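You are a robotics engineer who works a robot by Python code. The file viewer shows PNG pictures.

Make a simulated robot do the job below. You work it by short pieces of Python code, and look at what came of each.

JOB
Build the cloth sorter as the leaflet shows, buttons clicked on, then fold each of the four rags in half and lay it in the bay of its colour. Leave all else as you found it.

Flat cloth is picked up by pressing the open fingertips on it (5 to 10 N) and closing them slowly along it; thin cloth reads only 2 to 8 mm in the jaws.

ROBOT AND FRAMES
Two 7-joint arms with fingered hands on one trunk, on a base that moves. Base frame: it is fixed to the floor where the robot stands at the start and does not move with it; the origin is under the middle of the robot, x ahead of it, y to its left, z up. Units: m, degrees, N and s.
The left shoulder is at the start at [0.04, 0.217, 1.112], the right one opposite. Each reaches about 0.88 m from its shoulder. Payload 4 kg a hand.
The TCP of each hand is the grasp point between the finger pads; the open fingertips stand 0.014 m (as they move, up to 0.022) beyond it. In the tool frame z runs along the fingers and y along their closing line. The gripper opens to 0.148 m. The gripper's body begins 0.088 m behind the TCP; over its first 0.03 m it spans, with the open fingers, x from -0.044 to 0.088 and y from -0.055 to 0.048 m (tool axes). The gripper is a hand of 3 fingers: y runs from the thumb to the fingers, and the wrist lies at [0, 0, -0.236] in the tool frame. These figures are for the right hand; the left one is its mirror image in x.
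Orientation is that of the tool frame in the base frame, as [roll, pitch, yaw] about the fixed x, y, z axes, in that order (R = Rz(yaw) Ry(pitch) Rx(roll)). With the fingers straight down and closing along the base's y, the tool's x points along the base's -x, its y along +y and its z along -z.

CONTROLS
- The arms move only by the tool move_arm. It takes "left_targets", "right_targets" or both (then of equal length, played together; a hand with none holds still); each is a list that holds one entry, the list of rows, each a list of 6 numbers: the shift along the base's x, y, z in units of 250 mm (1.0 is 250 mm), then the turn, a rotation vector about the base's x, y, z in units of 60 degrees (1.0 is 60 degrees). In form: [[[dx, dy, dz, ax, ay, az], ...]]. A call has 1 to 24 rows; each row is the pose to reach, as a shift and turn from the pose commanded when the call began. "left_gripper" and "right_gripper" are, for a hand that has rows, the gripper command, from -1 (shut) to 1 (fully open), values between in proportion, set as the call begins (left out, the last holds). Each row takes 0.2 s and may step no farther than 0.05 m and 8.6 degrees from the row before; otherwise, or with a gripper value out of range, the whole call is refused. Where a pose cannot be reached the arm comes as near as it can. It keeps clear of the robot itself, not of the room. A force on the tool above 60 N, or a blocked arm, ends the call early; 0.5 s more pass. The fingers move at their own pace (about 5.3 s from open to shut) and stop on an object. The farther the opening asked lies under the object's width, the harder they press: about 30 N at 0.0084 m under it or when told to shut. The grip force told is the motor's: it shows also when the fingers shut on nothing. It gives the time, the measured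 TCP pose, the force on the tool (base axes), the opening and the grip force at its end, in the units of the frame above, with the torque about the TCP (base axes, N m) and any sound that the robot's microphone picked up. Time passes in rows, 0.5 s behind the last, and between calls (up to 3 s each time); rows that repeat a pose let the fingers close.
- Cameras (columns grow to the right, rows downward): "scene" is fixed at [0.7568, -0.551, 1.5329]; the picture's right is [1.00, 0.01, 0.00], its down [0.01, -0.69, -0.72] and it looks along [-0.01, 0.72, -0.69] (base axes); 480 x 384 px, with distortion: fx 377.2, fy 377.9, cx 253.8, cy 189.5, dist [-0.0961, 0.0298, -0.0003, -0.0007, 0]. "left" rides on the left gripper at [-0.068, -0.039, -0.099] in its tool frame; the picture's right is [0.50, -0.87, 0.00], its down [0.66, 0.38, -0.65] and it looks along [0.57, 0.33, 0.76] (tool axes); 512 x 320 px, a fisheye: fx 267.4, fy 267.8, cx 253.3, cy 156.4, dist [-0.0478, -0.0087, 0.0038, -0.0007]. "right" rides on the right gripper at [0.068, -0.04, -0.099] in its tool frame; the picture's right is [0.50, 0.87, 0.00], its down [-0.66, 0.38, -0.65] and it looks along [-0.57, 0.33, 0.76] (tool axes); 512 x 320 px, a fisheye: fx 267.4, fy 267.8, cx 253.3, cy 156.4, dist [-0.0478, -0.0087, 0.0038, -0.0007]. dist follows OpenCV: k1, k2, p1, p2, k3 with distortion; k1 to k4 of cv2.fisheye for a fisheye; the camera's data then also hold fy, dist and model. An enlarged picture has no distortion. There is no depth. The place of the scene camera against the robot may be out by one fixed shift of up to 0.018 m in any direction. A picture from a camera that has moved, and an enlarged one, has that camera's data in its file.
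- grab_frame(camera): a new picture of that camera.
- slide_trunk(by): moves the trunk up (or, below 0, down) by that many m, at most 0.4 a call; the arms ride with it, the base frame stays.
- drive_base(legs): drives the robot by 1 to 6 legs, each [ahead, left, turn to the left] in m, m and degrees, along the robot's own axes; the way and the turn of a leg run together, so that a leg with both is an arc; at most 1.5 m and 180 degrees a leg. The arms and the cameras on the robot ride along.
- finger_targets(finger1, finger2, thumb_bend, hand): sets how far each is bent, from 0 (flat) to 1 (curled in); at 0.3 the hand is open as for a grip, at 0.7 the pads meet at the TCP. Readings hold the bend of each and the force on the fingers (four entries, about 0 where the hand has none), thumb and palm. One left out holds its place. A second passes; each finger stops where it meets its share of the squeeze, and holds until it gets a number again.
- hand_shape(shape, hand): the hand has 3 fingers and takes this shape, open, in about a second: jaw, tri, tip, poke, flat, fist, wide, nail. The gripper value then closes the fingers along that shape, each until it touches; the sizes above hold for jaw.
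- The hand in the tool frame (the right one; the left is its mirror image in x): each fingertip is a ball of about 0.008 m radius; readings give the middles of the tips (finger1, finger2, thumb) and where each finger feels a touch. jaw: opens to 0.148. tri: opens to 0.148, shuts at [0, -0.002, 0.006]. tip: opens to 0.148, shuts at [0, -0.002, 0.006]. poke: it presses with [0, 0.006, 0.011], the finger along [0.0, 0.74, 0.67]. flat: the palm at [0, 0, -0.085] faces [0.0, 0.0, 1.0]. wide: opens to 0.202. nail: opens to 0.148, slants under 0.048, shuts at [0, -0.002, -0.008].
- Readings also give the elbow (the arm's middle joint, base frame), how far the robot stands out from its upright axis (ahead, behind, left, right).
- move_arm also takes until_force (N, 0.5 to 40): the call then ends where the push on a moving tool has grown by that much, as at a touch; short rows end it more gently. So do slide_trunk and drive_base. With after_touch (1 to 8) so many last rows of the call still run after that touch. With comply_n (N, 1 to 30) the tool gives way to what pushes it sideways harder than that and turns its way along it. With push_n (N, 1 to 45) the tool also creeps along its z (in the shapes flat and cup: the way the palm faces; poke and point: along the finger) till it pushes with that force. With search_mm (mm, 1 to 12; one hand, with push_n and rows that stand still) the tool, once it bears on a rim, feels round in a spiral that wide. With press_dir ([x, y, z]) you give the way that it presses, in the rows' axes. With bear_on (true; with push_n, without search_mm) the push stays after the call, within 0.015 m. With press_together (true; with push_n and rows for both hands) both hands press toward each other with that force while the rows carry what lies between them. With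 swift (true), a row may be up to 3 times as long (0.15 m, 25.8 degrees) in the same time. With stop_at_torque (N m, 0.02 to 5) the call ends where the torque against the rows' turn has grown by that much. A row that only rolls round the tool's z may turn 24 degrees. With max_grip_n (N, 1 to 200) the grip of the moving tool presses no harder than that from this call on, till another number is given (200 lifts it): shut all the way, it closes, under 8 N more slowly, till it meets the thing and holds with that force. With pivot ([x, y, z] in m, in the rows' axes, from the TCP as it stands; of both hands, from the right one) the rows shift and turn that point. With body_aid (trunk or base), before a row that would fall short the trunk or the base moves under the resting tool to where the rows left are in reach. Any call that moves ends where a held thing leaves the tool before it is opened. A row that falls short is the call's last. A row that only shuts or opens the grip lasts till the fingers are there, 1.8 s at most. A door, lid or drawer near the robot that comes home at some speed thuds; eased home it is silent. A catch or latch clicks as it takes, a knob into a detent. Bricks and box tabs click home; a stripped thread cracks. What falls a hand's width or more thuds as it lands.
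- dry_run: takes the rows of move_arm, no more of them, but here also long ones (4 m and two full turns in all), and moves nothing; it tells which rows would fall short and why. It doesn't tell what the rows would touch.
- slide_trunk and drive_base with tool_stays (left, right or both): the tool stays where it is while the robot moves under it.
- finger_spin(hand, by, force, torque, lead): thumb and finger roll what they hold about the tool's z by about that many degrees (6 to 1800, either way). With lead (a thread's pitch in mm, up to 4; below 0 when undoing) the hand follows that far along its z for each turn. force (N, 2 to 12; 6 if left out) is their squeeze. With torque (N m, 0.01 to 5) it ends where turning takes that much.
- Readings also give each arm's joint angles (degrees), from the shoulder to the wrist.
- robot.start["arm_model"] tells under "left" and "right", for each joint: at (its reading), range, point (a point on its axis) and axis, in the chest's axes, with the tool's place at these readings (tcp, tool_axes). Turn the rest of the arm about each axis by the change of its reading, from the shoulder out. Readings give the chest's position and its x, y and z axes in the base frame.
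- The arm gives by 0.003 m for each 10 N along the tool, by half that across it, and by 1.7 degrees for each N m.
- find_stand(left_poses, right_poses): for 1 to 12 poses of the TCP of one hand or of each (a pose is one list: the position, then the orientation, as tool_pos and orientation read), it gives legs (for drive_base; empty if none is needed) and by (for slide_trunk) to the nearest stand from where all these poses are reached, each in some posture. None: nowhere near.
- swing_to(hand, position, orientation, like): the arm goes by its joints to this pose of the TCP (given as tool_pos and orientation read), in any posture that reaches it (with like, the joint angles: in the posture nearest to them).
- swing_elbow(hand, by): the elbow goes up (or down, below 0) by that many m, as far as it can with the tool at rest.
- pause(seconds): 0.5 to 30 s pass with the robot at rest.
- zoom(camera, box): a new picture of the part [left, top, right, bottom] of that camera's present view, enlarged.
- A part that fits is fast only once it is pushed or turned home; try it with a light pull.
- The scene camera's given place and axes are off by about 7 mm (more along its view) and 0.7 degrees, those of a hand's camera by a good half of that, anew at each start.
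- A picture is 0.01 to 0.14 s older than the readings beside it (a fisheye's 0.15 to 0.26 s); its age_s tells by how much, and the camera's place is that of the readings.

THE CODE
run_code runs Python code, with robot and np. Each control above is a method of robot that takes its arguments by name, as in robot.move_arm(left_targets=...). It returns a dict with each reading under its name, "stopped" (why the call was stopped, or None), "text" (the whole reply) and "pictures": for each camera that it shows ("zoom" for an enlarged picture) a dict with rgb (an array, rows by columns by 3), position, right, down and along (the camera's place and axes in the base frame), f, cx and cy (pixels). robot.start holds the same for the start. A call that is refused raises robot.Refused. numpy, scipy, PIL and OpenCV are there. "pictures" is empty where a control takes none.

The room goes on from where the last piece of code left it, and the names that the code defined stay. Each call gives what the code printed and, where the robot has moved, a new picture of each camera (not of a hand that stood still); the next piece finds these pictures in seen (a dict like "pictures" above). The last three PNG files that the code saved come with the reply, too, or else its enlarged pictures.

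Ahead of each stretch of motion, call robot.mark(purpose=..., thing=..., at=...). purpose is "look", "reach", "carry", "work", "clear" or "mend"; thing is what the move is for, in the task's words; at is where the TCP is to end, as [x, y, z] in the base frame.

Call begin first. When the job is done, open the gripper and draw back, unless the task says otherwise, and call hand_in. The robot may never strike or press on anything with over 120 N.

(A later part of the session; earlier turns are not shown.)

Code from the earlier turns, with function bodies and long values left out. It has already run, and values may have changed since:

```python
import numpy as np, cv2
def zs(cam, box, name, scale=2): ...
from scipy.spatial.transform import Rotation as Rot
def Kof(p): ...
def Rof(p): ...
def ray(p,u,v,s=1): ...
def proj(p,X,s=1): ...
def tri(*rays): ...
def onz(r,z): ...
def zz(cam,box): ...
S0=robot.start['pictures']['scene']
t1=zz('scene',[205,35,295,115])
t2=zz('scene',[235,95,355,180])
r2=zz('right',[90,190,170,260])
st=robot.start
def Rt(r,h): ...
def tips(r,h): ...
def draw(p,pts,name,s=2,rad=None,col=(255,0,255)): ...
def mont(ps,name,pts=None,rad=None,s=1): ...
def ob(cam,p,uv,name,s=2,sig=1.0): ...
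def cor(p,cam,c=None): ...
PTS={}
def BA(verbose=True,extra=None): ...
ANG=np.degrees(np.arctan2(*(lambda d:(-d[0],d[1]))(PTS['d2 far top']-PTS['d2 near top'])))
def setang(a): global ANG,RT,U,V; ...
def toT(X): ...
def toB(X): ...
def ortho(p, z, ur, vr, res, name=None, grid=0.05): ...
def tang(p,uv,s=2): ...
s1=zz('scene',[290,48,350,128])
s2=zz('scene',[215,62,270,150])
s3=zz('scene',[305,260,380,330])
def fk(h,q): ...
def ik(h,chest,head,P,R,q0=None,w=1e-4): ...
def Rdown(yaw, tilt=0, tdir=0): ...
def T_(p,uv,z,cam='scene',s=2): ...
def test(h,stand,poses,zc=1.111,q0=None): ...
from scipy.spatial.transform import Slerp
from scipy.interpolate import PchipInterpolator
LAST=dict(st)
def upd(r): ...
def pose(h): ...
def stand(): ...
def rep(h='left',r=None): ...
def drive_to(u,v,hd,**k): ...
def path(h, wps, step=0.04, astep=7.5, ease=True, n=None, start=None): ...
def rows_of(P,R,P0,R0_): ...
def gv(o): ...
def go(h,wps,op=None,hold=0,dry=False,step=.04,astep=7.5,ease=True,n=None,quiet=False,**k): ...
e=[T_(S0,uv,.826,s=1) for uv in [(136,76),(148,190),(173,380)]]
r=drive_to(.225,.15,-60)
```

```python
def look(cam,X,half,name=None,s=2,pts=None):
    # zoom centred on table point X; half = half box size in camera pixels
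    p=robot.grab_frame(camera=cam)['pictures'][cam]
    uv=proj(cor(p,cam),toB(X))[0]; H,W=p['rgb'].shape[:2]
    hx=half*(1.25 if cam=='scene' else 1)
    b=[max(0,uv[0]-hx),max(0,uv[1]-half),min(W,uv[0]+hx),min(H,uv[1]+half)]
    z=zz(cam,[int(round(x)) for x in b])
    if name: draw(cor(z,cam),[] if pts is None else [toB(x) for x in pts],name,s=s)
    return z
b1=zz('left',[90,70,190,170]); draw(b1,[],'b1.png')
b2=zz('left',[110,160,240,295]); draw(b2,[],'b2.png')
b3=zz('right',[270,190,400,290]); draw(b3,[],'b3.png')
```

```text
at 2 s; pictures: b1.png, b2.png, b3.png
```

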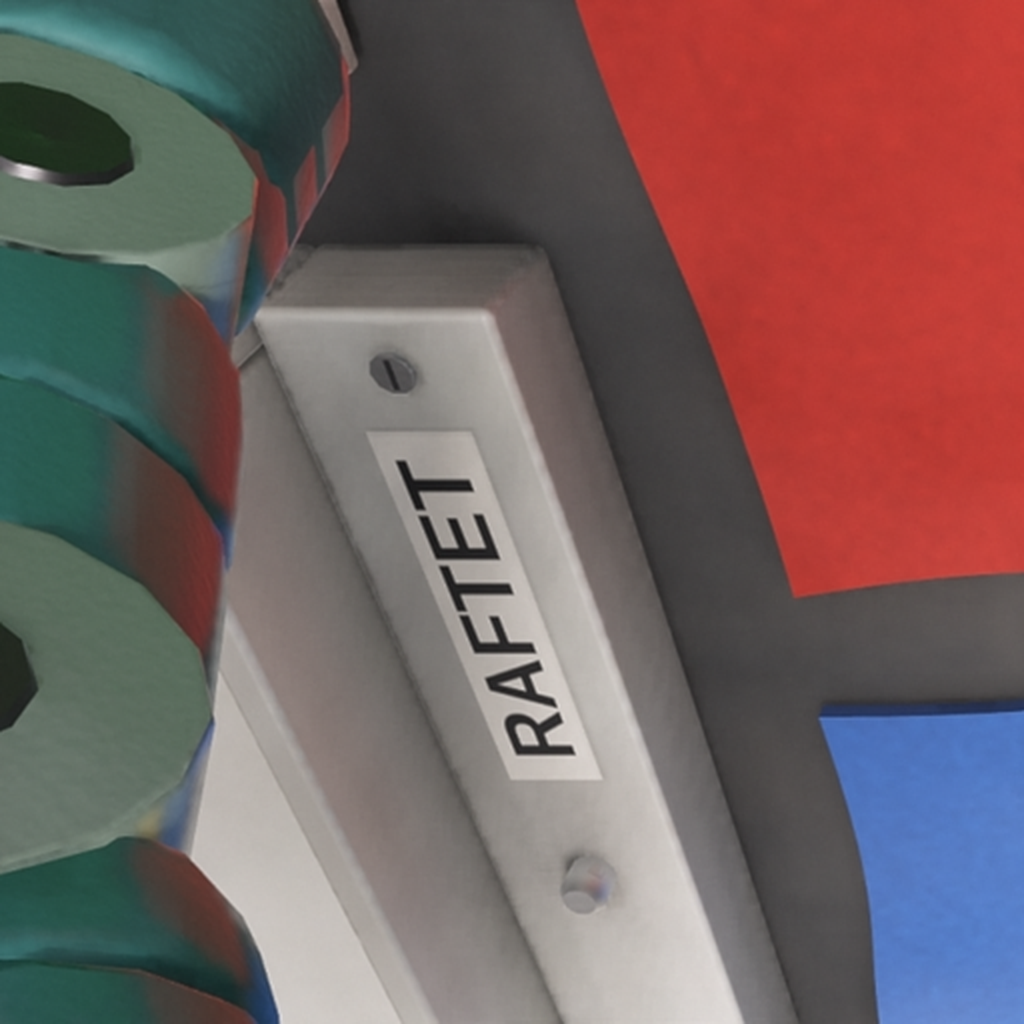

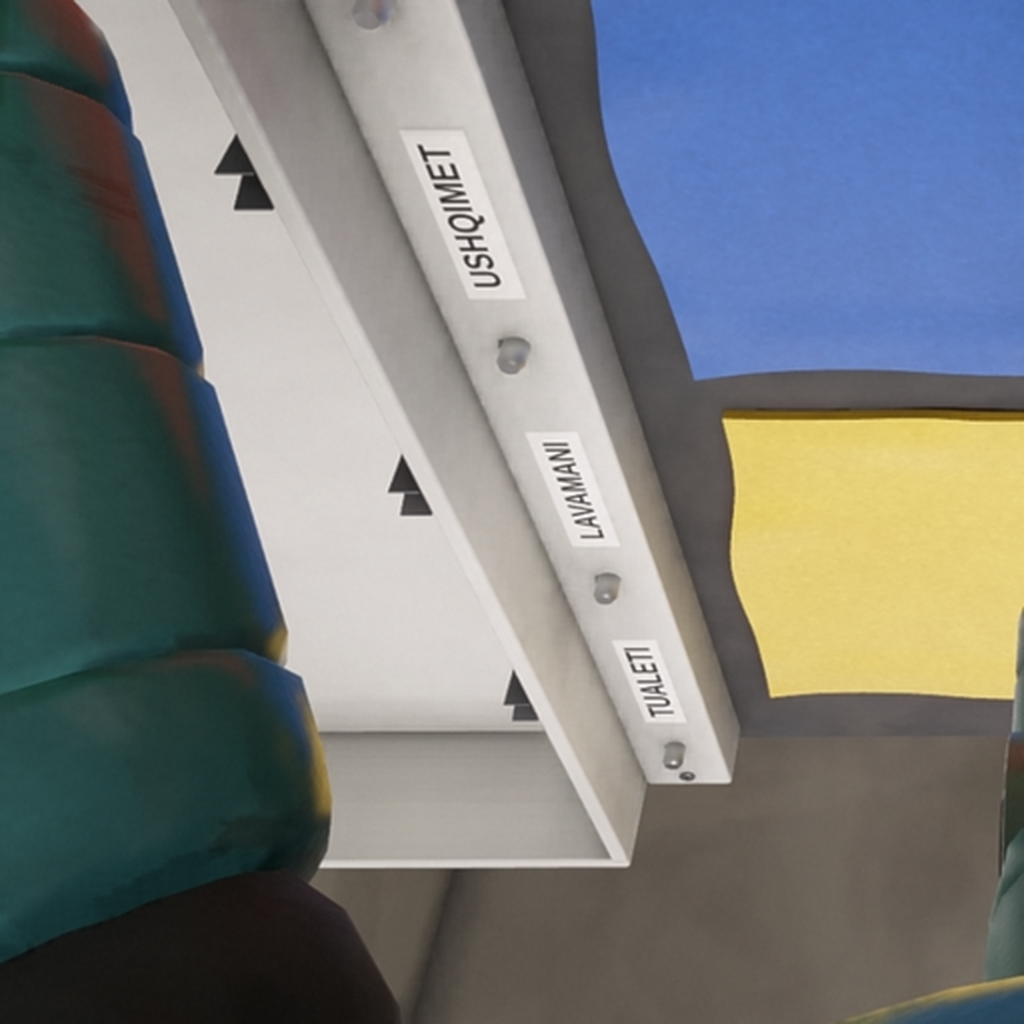

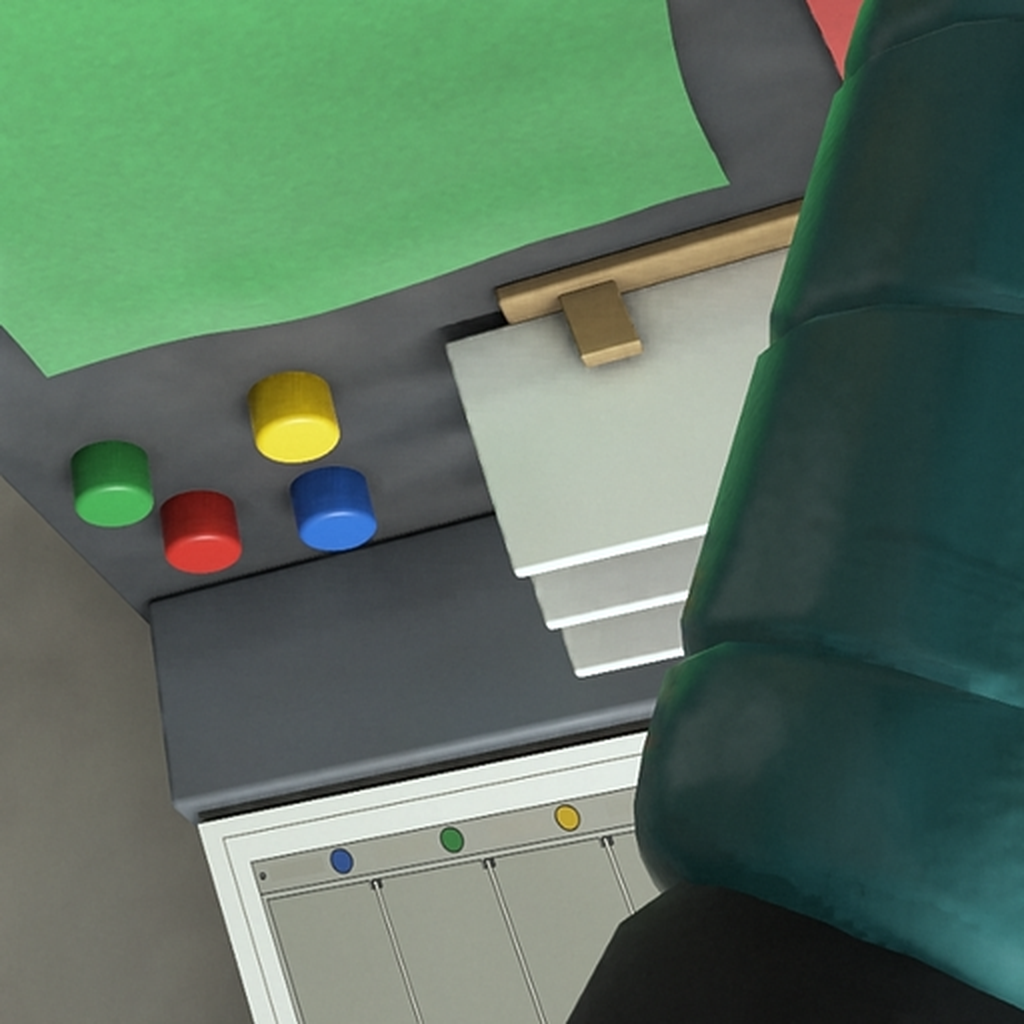

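```python
for n,uv in {'screw':(393,374),'ledge corner top':(490,314),'ledge corner bot':(541,246),'red BL':(794,598),'blu BR':(821,717),'peg1':(578,901),'lab1a':(367,432),'lab1b':(471,431),'lab1c':(603,780),'lab1d':(510,780)}.items(): ob('left',b1,uv,n)
for n,uv in {'f1a':(214,174),'f1b':(234,210),'f2a':(388,492),'f2b':(399,515),'f3a':(503,705),'f3b':(512,720),'peg2':(510,365),'peg3':(605,597),'peg4':(672,764),'screwL':(687,776),'ledge L':(730,782),'tray FL front':(628,865),'yel BL':(770,697),'yel BR':(723,418),'blu BL':(694,380),'lab2a':(400,129),'lab2b':(464,130),'lab2c':(525,299),'lab2d':(468,299),'lab3c':(619,546),'lab3d':(573,546)}.items(): ob('left',b2,uv,n)
for n,uv in {'f3b':(402,28),'f3a':(410,43),'f2b':(504,220),'f2a':(515,239),'f1b':(627,450),'f1a':(639,473),'peg3':(335,157),'peg2':(432,364),'peg1':(549,612),'yel BR':(248,351),'blu BL':(278,382),'lab2a':(533,543),'lab2b':(482,550),'lab2c':(426,426),'lab2d':(475,420),'lab3c':(329,211),'lab3d':(372,206)}.items(): ob('scene',s2,uv,n)
for n,uv in {'peg4':(161,243),'screwL':(145,227)}.items(): ob('scene',t1,uv,n)
for n,uv in {'lab1a':(233,541),'lab1b':(180,549),'lab1c':(118,410),'lab1d':(169,403)}.items(): ob('scene',t2,uv,n)
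for n,uv in {'green corner':(729,184),'rack corner':(497,288),'d1 near bot':(446,344),'d1 near top':(517,573),'d2 near top':(550,625),'d3 near top':(577,673),'grn BR':(48,377),'bG':(114,504),'bR':(204,552),'bY':(298,440),'bB':(337,529)}.items(): ob('right',b3,uv,n)
for n,uv in {'grn BR':(431,165),'bG':(417,402),'bR':(512,528),'bY':(762,425),'bB':(736,574)}.items(): ob('right',r2,uv,n)
BA(False)
for n,X in PTS.items(): print(n,toT(X))
draw(cor(s3,'scene'),[PTS[k] for k in ('bG','bR','bY','bB')],'s3.png')
```

```text
rms 0.4117088884458051
scene [ 2.5051  2.6708 -7.3766] [-0.6331  0.1705 -0.1184]
left [-1.2413  1.1634 -0.2744] [-0.2669 -0.0064  0.2679]
right [2.6598 0.6691 2.1963] [ 0.3198  0.2953 -0.2132]
blu BR [0.7684 0.1208 0.823 ]
blu FL [0.5164 0.3684 0.8274]
d1 far top [ 0.8171 -0.0303  0.9172]
d1 near bot [ 0.8114 -0.3146  0.8317]
d1 near top [ 0.8119 -0.3144  0.9176]
d2 far top [ 0.8587 -0.0306  0.9171]
d2 near top [ 0.8532 -0.3147  0.9177]
d3 far top [ 0.9003 -0.0314  0.9174]
d3 near top [ 0.8952 -0.3153  0.9178]
green corner [ 0.7707 -0.2062  0.8296]
ledge L [0.795  0.6868 0.8538]
ledge corner bot [0.7967 0.0065 0.8247]
ledge corner top [0.7961 0.007  0.852 ]
rack corner [ 0.798  -0.2895  0.8243]
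red BL [0.7654 0.085  0.8274]
red corner [ 0.7689 -0.1636  0.8271]
screw [0.8164 0.0179 0.8542]
tray FL front [0.8395 0.6867 0.8932]
wall corner [0.8396 0.0092 0.8936]
yel BL [0.7737 0.6509 0.8258]
yel FL [0.5222 0.6591 0.8276]
yel FR [0.5097 0.4153 0.8251]
bB [ 0.9078 -0.3906  0.8383]
bG [ 0.8593 -0.4684  0.8292]
bR [ 0.8898 -0.4434  0.8429]
bY [ 0.8384 -0.3817  0.8363]
blu BL [0.7649 0.3603 0.8328]
f1a [0.8575 0.1724 0.8936]
f1b [0.858  0.1886 0.8929]
f2a [0.858  0.3405 0.8927]
f2b [0.8566 0.3519 0.8949]
f3a [0.8567 0.5047 0.8946]
f3b [0.8571 0.5208 0.8937]
grn BR [ 0.7692 -0.4556  0.824 ]
lab1a [0.826  0.0302 0.8536]
lab1b [0.8058 0.0293 0.8549]
lab1c [0.8065 0.1147 0.8536]
lab1d [0.8269 0.1152 0.8528]
lab2a [0.8249 0.1954 0.8547]
lab2b [0.8061 0.1971 0.8537]
lab2c [0.8064 0.2811 0.8542]
lab2d [0.8254 0.2797 0.8549]
lab3c [0.808  0.4537 0.8511]
lab3d [0.8247 0.4462 0.855 ]
peg1 [0.8155 0.1398 0.8649]
peg2 [0.8158 0.3081 0.8629]
peg3 [0.8177 0.4828 0.8589]
peg4 [0.8166 0.6471 0.861 ]
screwL [0.8153 0.6767 0.8548]
yel BR [0.7593 0.3934 0.8283]
at 2 s; pictures: s3.png
```

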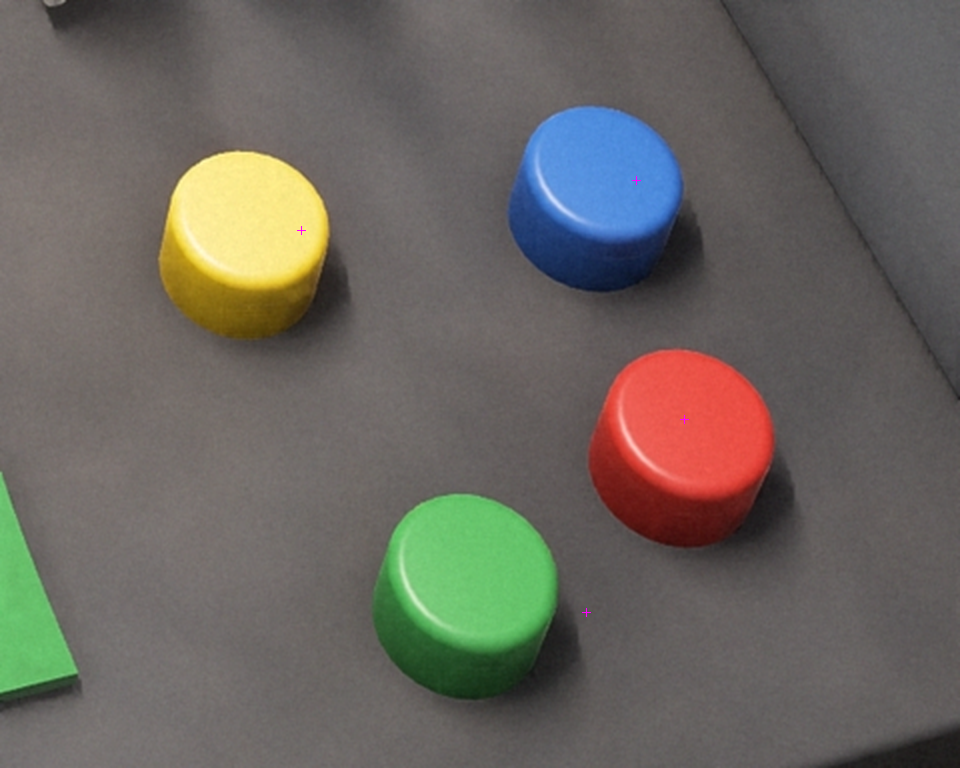

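```python
for n,uv in {'bG':(472,571),'bR':(690,424),'bY':(250,219),'bB':(604,174),'grn BR':(77,674)}.items(): ob('scene',s3,uv,n)
BA(False)
for n in ('bG','bR','bY','bB','d1 near top','d1 far top'): print(n,toT(PTS[n]))
W=[([.76,-.15,1.03],Rdown(6)),([.818,-.1724,.96],Rdown(-1.05))]
go('left',W+[([.818,-.1724,.897],None)],dry=True)
robot.mark(purpose='reach',thing='first divider',at=toB([.818,-.1724,.897]).tolist())
r=go('left',W,op=.04,n=16)
print(LAST['left_fingertips'])
```

```text
rms 0.41640787250780126
scene [ 2.5981  2.473  -7.3727] [-0.6354  0.1689 -0.1479]
left [-1.246   1.0365 -0.5115] [-0.275  -0.0129  0.2447]
right [2.8495 0.4714 1.9654] [ 0.2846  0.2653 -0.1663]
bG [ 0.8374 -0.4603  0.8425]
bR [ 0.8909 -0.4442  0.8424]
bY [ 0.8275 -0.3797  0.8429]
bB [ 0.9005 -0.3894  0.8424]
d1 near top [ 0.8119 -0.3146  0.918 ]
d1 far top [ 0.817  -0.0306  0.9177]
11 rows: every row is in reach
left fingertips at the last pose, as now bent (base frame): [[0.891, 0.012, 0.892], [0.853, 0.148, 0.892], [0.754, 0.047, 0.892]]
t 7.1 stop None | left T [ 0.8178 -0.1717  0.9604] yaw -0.80 z [-0.0017  0.0035 -1.    ] F [ 0.  -0.2  0. ] M [ 0.02 -0.01  0.01] open 0.0392 grip 0.1 q [ 106.   44. -102.   72. -116.  113. -131.]
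[[-0.0233, 0.014, 0.006], [0.0239, 0.0142, 0.0057], [-0.0001, -0.0282, 0.0062]]
at 7 s; pictures: scene, left
```

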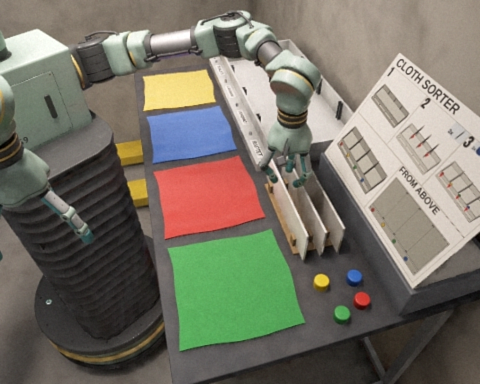

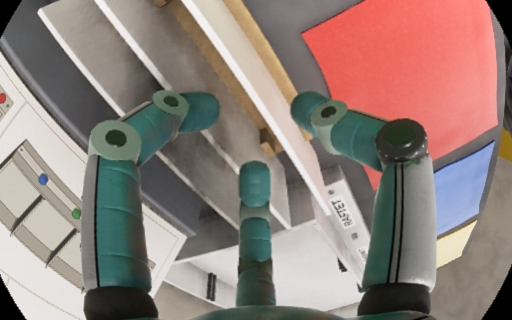

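```python
TP=tips(LAST,'left')
c2=zz('scene',[255,110,330,200]); draw(cor(c2,'scene'),TP,'c2.png',rad=.008)
c3=zz('left',[190,140,380,320]); draw(cor(c3,'left'),[PTS[k] for k in ('d1 far top','d2 far top','d3 far top','screw','peg1','f1a','f1b','f2a','f2b','wall corner')],'c3.png')
c4=zz('left',[30,0,260,150]); draw(cor(c4,'left'),[PTS[k] for k in ('d1 near top','d2 near top','d3 near top')]+[(PTS['d1 near top']*a+PTS['d1 far top']*(1-a)) for a in (.3,.4,.5,.6,.7)],'c4.png')
print(proj(cor(c2,'scene'),TP,2))
```

```text
[[520.8591 630.8702]
 [462.7302 513.8975]
 [341.0976 600.8858]]
at 7 s; pictures: c2.png, c3.png, c4.png
```

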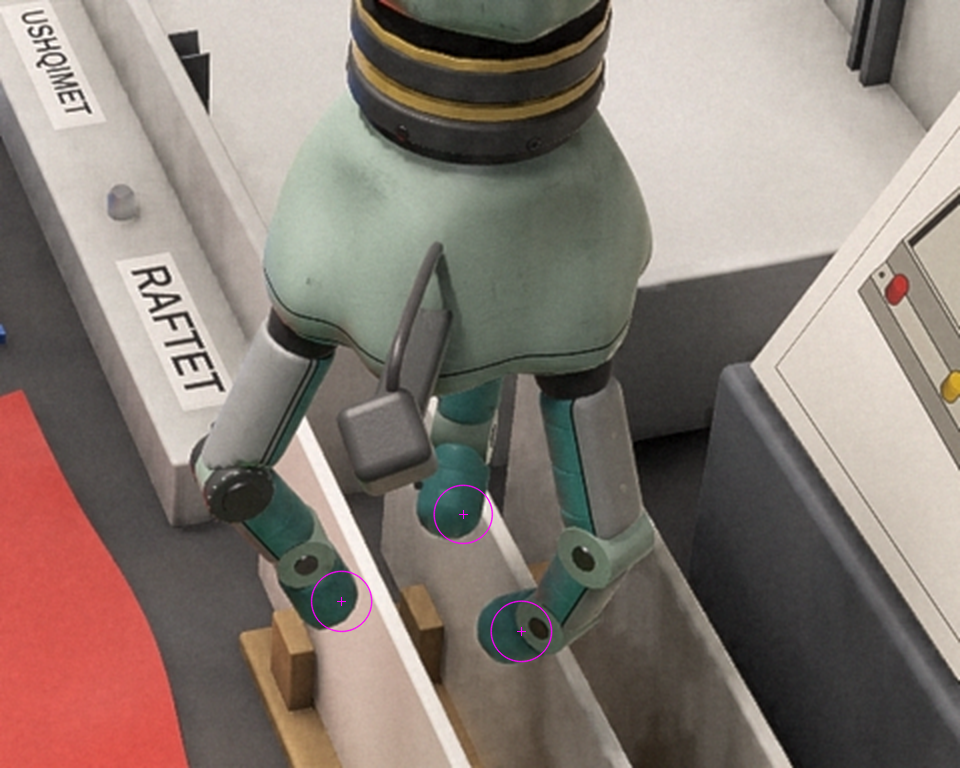

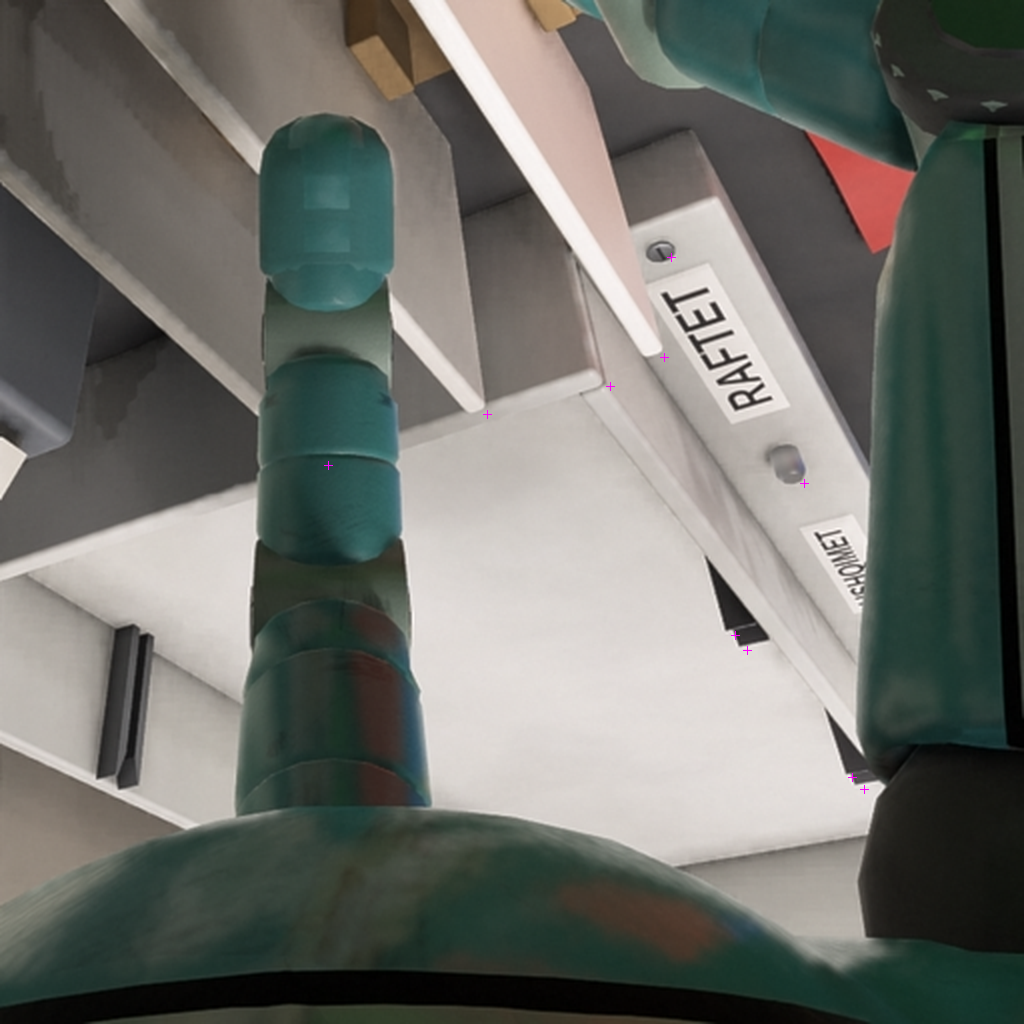

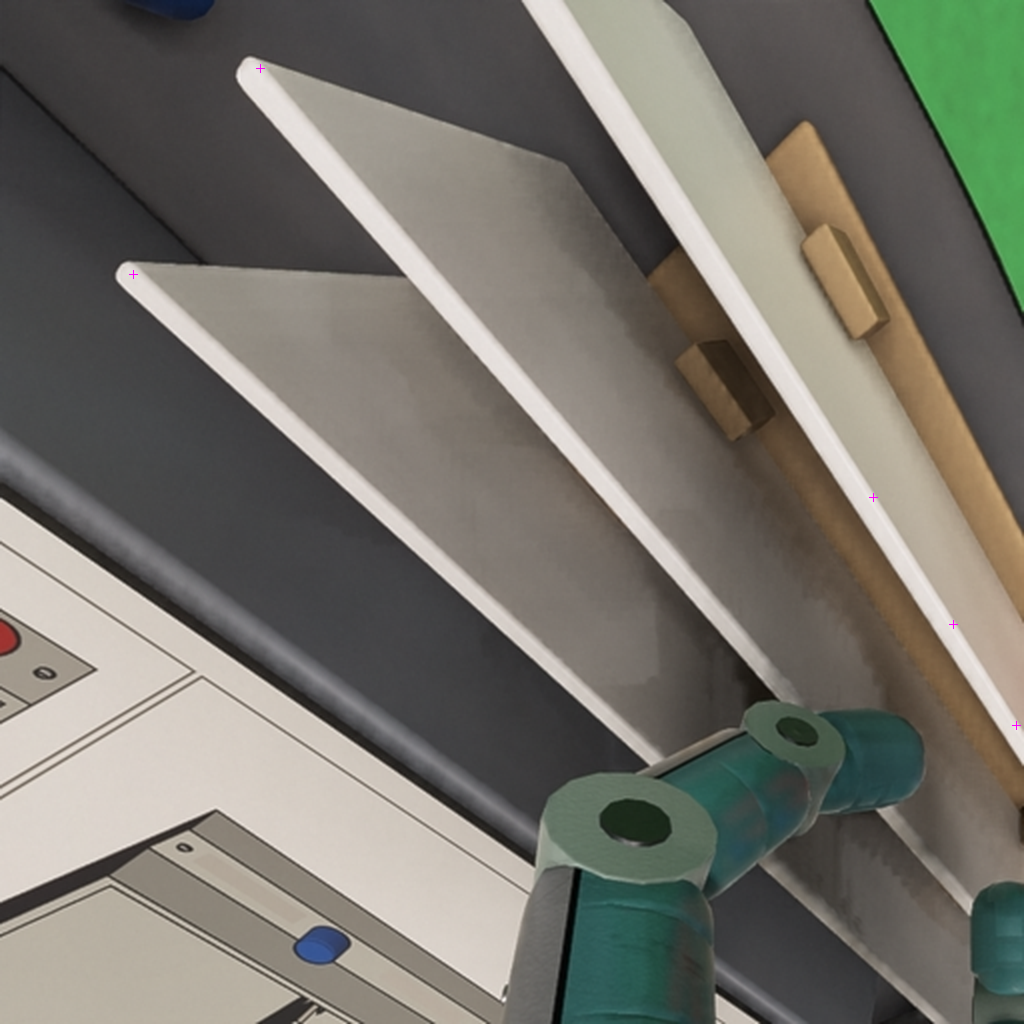

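```python
for n,uv in {'screw':(660,252),'ledge corner top':(718,200),'ledge corner bot':(692,131),'red BL':(874,252),'peg1':(793,477),'lab1b':(709,263),'lab1c':(789,408),'lab1d':(732,424),'d1 far top':(652,352),'d2 far top':(475,409),'f1a':(725,630),'f1b':(739,646),'f2a':(845,773),'f2b':(855,784),'k1a':(97,778),'k1b':(118,789),'k1c':(112,776),'k1d':(134,786)}.items(): ob('left',c3,uv,n)
for n,uv in {'d2 near top':(246,67),'d3 near top':(124,270)}.items(): ob('left',c4,uv,n)
for n,uv in {'k1a':(697,530),'k1b':(678,508),'k1c':(668,534),'k1d':(650,511)}.items(): ob('scene',s1,uv,n)
ob('scene',c2,(510,630),TP[0],sig=3); ob('scene',c2,(453,507),TP[1],sig=3); ob('scene',c2,(325,597),TP[2],sig=3)
ob('left',c3,(327,172),TP[1],sig=4)
BA(False)
for n in PTS:
    if n[0] in 'dkfp': print(n,toT(PTS[n]))
```

```text
rms 0.5011128911337327
scene [  4.9906   1.3062 -12.3172] [-0.8041  0.1551  0.0272]
left [-0.72    1.7698 -0.7964] [-0.0726 -0.1783  0.323 ]
right [3.0398 0.6957 1.8546] [ 0.3834  0.1233 -0.0188]
  out scene [0.4656 0.2611 1.0813] [-3.1369  0.6122]
d1 far top [ 0.8192 -0.0317  0.9161]
d1 near bot [ 0.8135 -0.3169  0.8296]
d1 near top [ 0.8141 -0.3166  0.916 ]
d2 far top [ 0.8612 -0.032   0.9159]
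d2 near top [ 0.8554 -0.3175  0.9165]
d3 far top [ 0.9031 -0.0329  0.916 ]
d3 near top [ 0.8973 -0.3182  0.9166]
f1a [0.8618 0.1755 0.8894]
f1b [0.8617 0.1911 0.8893]
f2a [0.8621 0.3447 0.8886]
f2b [0.8615 0.358  0.8897]
f3a [0.8605 0.5082 0.8911]
f3b [0.8609 0.5243 0.8902]
peg1 [0.8192 0.1427 0.86  ]
peg2 [0.8194 0.312  0.8586]
peg3 [0.8213 0.4866 0.8549]
peg4 [0.8202 0.6509 0.8572]
k1a [1.1386 0.1726 0.8903]
k1b [1.1378 0.1863 0.8911]
k1c [1.1254 0.1681 0.8933]
k1d [1.1265 0.1844 0.8926]
at 7 s; pictures: none, as the robot has not moved
```

```python
robot.mark(purpose='reach',thing='first divider',at=toB([.820,-.174,.896]).tolist())
r=go('left',[([.820,-.174,.896],Rdown(-1.05))],step=.02)
if not r['stopped'] and np.linalg.norm(LAST['left_ft_force'])<3:
    r=upd(robot.move_arm(left_targets=[[[0]*6]*2],left_gripper=-1,max_grip_n=30)); rep()
print(LAST['left_fingertips'],LAST['left_finger forces'],LAST['left_bend']); print(r['text'])
```

```text
t 8.7 stop None | left T [ 0.8198 -0.1742  0.8969] yaw -1.30 z [ 0.0017 -0.0035 -1.    ] F [ 0.1 -0.1  0.4] M [0.02 0.   0.02] open 0.0392 grip 0.1 q [  98.   45. -101.   74. -116.  105. -126.]
t 11.2 stop None | left T [ 0.8197 -0.1741  0.8963] yaw -1.30 z [ 0.0017 -0.0035 -1.    ] F [-0.2 -0.4  0.1] M [ 0.07 -0.05  0.01] open 0.0058 grip 30.2 q [  98.   45. -101.   74. -116.  104. -126.]
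   > left_touch: [-, -, [0.0004, -0.0059, 0.0049]]
[[-0.004, 0.0058, 0.0055], [0.0055, 0.0044, 0.0035], [0.0004, -0.0098, 0.0047]] [0.0, 0.0, 0.0, 0.0, 27.4, 0.0] [0.71, 0.71, 0.68]
time: 11.2
left_tool_pos: [0.8353, 0.0673, 0.8963]
left_orientation: [179.9, 0.2, 105.3]
left_ft_force: [-0.1, -0.4, 0.1]
left_mean force: [0.01, -0.11, 0.4]
left_wrist_torque: [0.08, -0.03, 0.01]
left_opening: 0.0058
left_finger_force: 30.2
left_shape: jaw
left_bend: [0.71, 0.71, 0.68]
left_finger forces: [0.0, 0.0, 0.0, 0.0, 27.4, 0.0]
left_fingertips: [[-0.004, 0.0058, 0.0055], [0.0055, 0.0044, 0.0035], [0.0004, -0.0098, 0.0047]]
left_touch: [-, -, [0.0004, -0.0059, 0.0049]]
left_joint angles: [98.4, 45.0, -100.9, 74.3, -116.1, 104.5, -126.3]
left_elbow: [0.713, 0.325, 1.147]
right_tool_pos: [0.4113, -0.1771, 1.0688]
right_orientation: [-180.0, -0.2, 137.1]
right_ft_force: [0.5, 0.3, 0.4]
right_mean force: [0.48, 0.48, 0.26]
right_wrist_torque: [-0.05, 0.09, -0.01]
right_opening: 0.148
right_finger_force: 0.0
right_shape: jaw
right_bend: [0.3, 0.3, 0.3]
right_finger forces: [0.1, 0.0, 0.1, 0.0, 0.0, 0.0]
right_fingertips: [[0.071, 0.0412, 0.0067], [-0.071, 0.0406, 0.006], [0.0, -0.0821, 0.0056]]
right_joint angles: [110.2, 30.4, -80.9, 104.4, -115.1, 130.5, 120.9]
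right_elbow: [0.173, -0.306, 1.23]
left joints allow a turn about the tool's z of: [40.0, -320.0]
trunk travel left (down, up): [-0.282, 0.224]
robot x, y, heading: [0.1678, 0.2071, -42.7]
stands out: [0.64, 0.28, 0.53, 0.44]
chest position: [0.1764, 0.2031, 1.1112]
chest axes: [[0.7347, -0.6784, -0.0049], [0.6784, 0.7347, -0.0008], [0.0042, -0.0027, 1.0]]
at 11 s; pictures: scene, left
```

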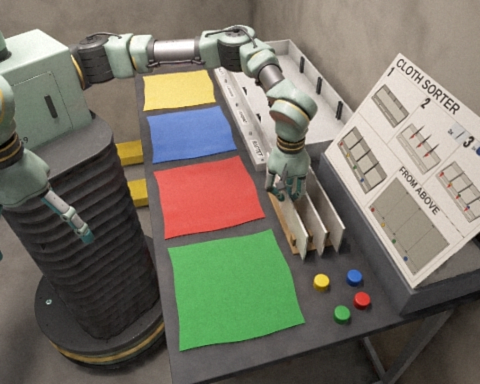

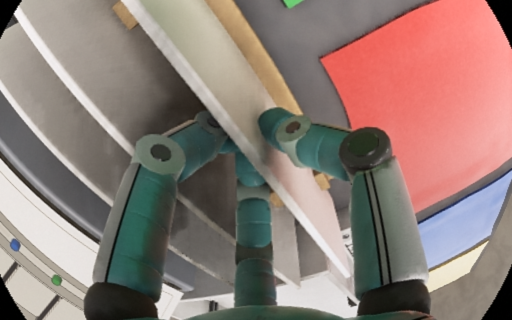

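```python
TP=tips(LAST,'left')
d1=zz('scene',[255,140,355,265]); draw(cor(d1,'scene'),list(TP)+[PTS[k] for k in ('d1 near top','d1 far top','d1 near bot')],'d1.png')
d2=zz('left',[190,70,330,210]); draw(cor(d2,'left'),TP,'d2.png')
d3=zz('left',[260,190,390,320]); draw(cor(d3,'left'),[PTS[k] for k in ('d1 far top','d2 far top','d3 far top')],'d3.png')
```

```text
at 11 s; pictures: d1.png, d2.png, d3.png
```

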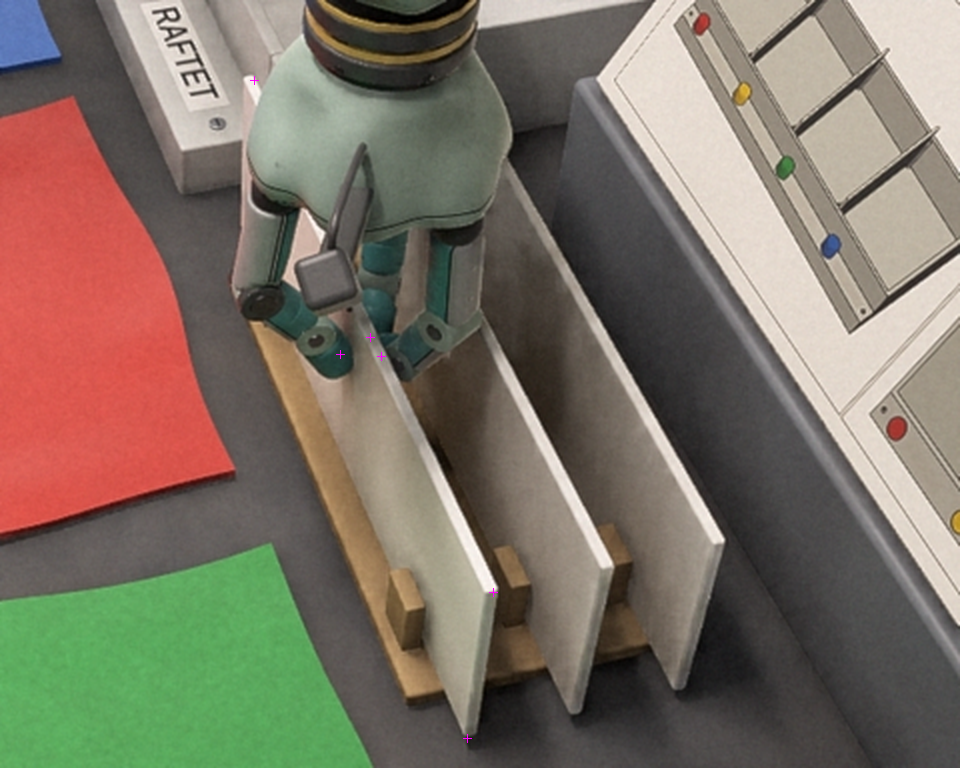

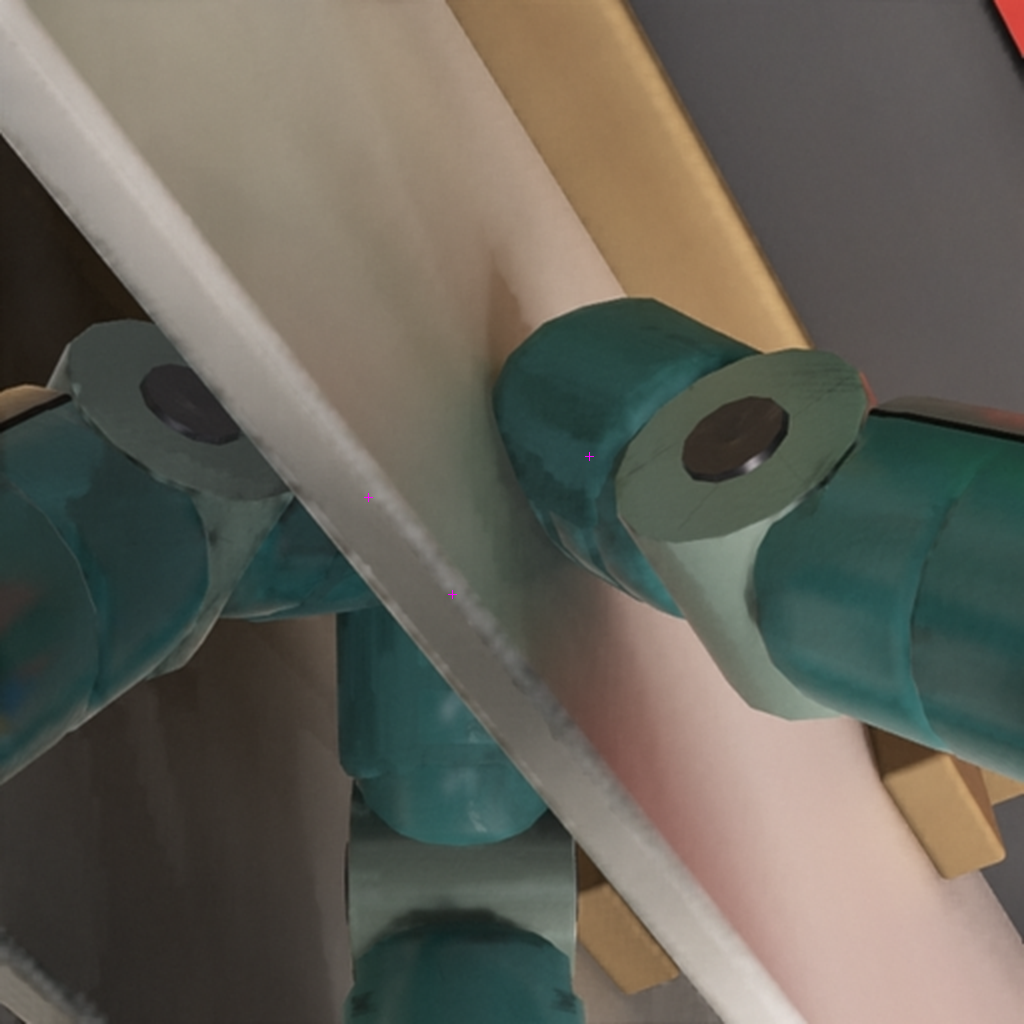

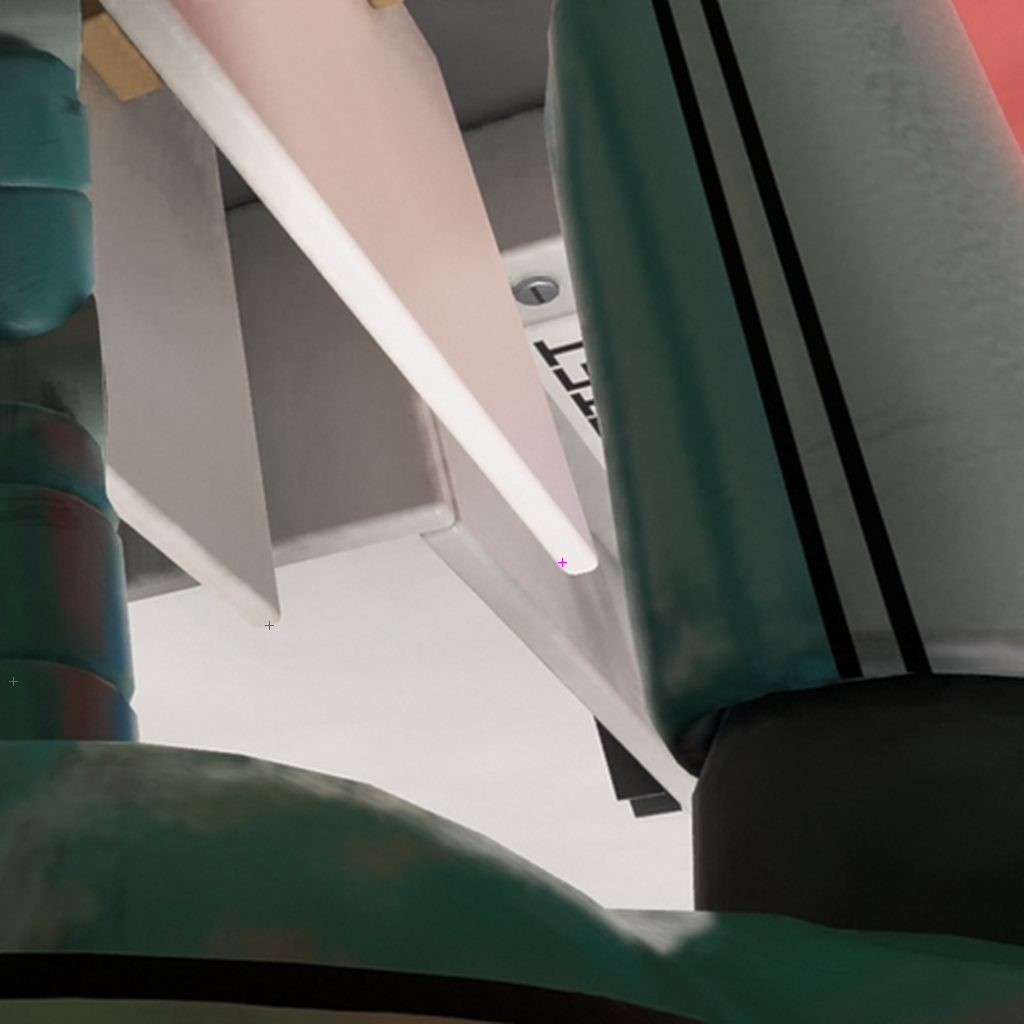

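```python
ob('left',d3,(536,290),'screw'); ob('left',d3,(617,799),'f1a'); ob('left',d3,(637,817),'f1b'); ob('left',d3,(265,622),'d2 far top')
W=[([.820,-.174,.945],Rdown(-1.05)),([.825,-.15,1.0],Rdown(0)),([.87,.08,1.02],Rdown(32)),([.96,.38,1.01],Rdown(78)),([.993,.512,.978],Rdown(90))]
go('left',W+[([.993,.512,.897],None)],dry=True)
```

```text
25 rows: every row is in reach
left fingertips at the last pose, as now bent (base frame): [[0.808, 0.78, 0.892], [0.798, 0.777, 0.893], [0.808, 0.765, 0.892]]
at 11 s; pictures: scene
```

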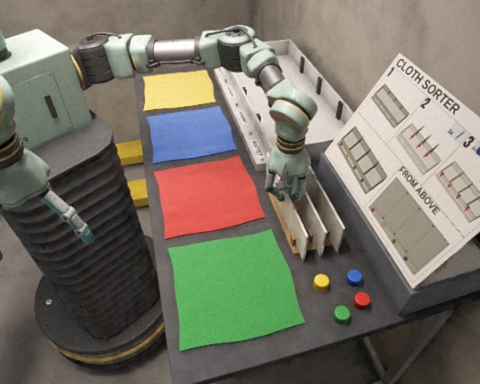

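```python
robot.mark(purpose='carry',thing='first divider',at=toB([.993,.518,.897]).tolist())
W[-1]=([.993,.518,.978],Rdown(90))
r=go('left',W,step=.035,astep=6)
print(LAST['left_fingertips'])
```

```text
t 19.2 stop None | left T [0.9939 0.519  0.9784] yaw 90.20 z [-0.0017 -0.     -1.    ] F [ 0.1 -0.7 -1.4] M [0.12 0.02 0.01] open 0.0058 grip 29.2 q [  43.  101.  -35.   24. -139.  126. -148.]
   > left_touch: [-, -, [-0.0004, -0.0046, 0.005]]
[[-0.004, 0.0058, 0.0055], [0.0055, 0.0044, 0.0035], [0.0004, -0.0098, 0.0047]]
at 19 s; pictures: scene, left
```

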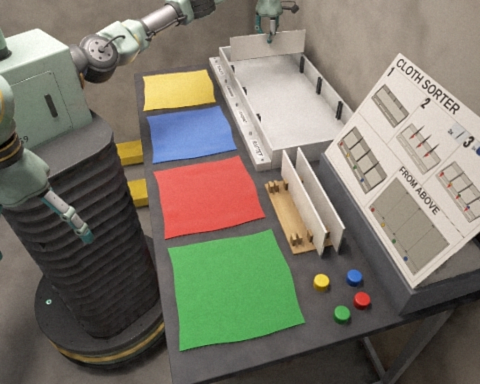

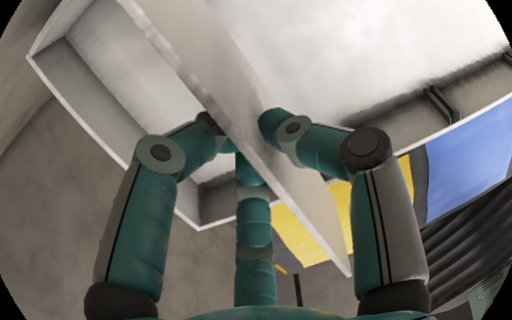

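```python
TP=tips(LAST,'left')
e1=zz('scene',[222,15,317,91]); draw(cor(e1,'scene'),list(TP)+[PTS[k] for k in ('f3a','f3b')],'e1.png')
e2=zz('left',[260,120,420,290]); draw(cor(e2,'left'),[PTS[k] for k in ('f3a','f3b')],'e2.png')
e3=zz('left',[390,40,512,170]); draw(cor(e3,'left'),[PTS[k] for k in ('f2a','f2b','f1a','f1b')],'e3.png')
```

```text
at 19 s; pictures: e1.png, e2.png, e3.png
```

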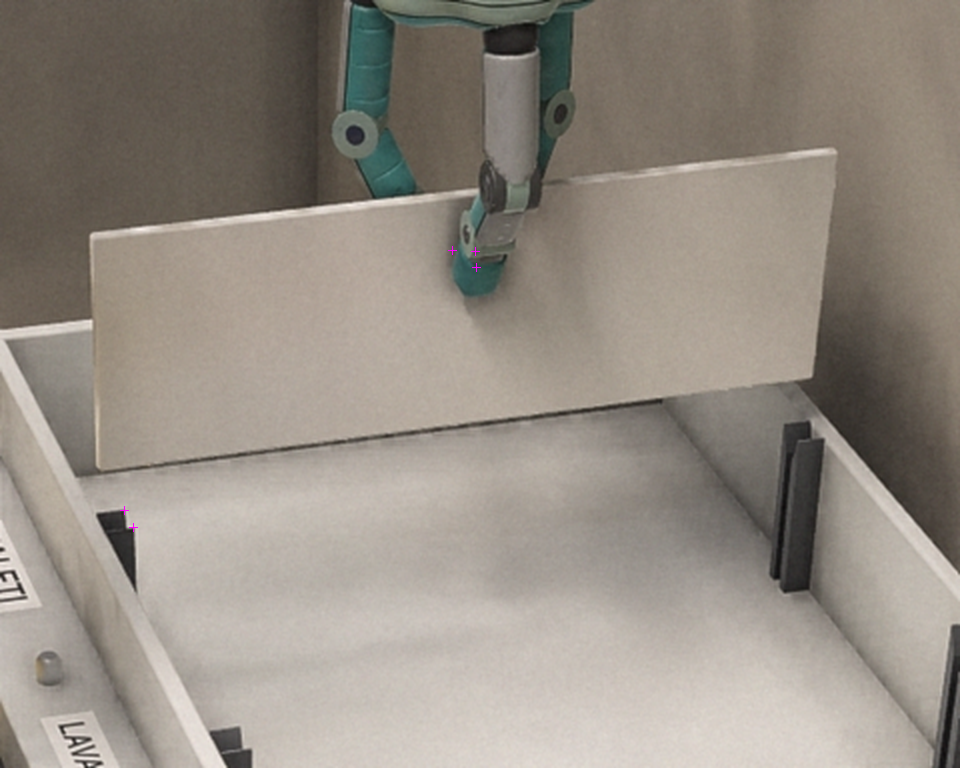

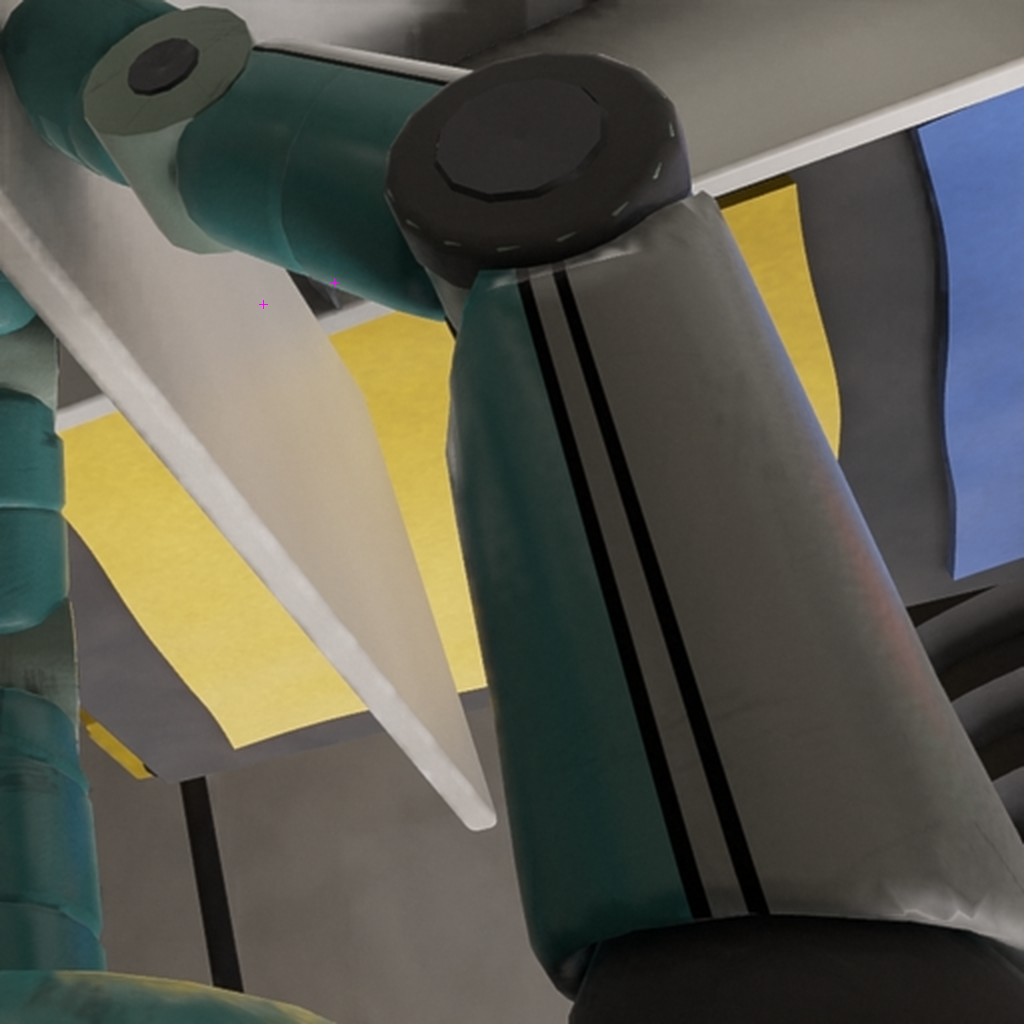

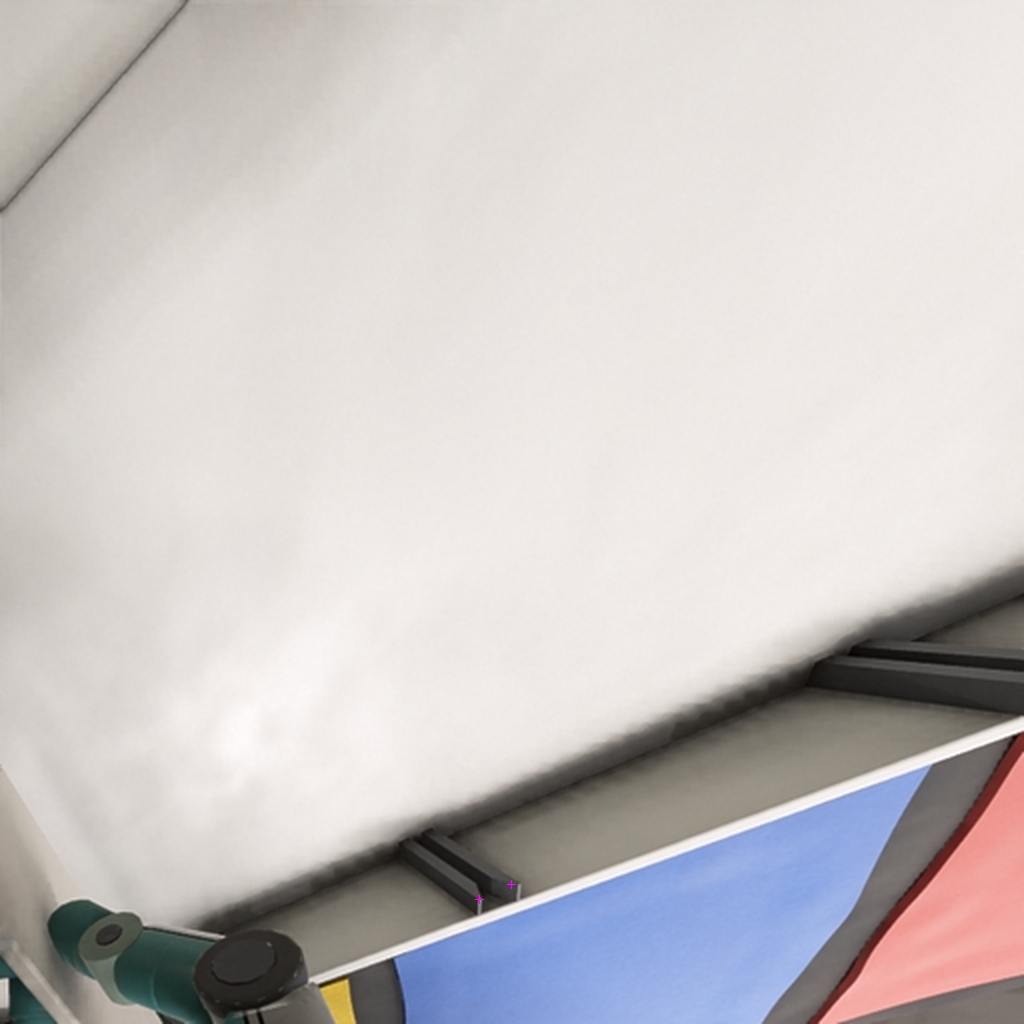

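```python
e4=zz('left',[15,10,115,110]); draw(cor(e4,'left'),[],'e4.png')
e5=zz('left',[160,160,260,260]); draw(cor(e5,'left'),[PTS['tray FL front']],'e5.png')
e6=zz('left',[0,0,300,200]); draw(cor(e6,'left'),[],'e6.png')
```

```text
at 19 s; pictures: e4.png, e5.png, e6.png
```

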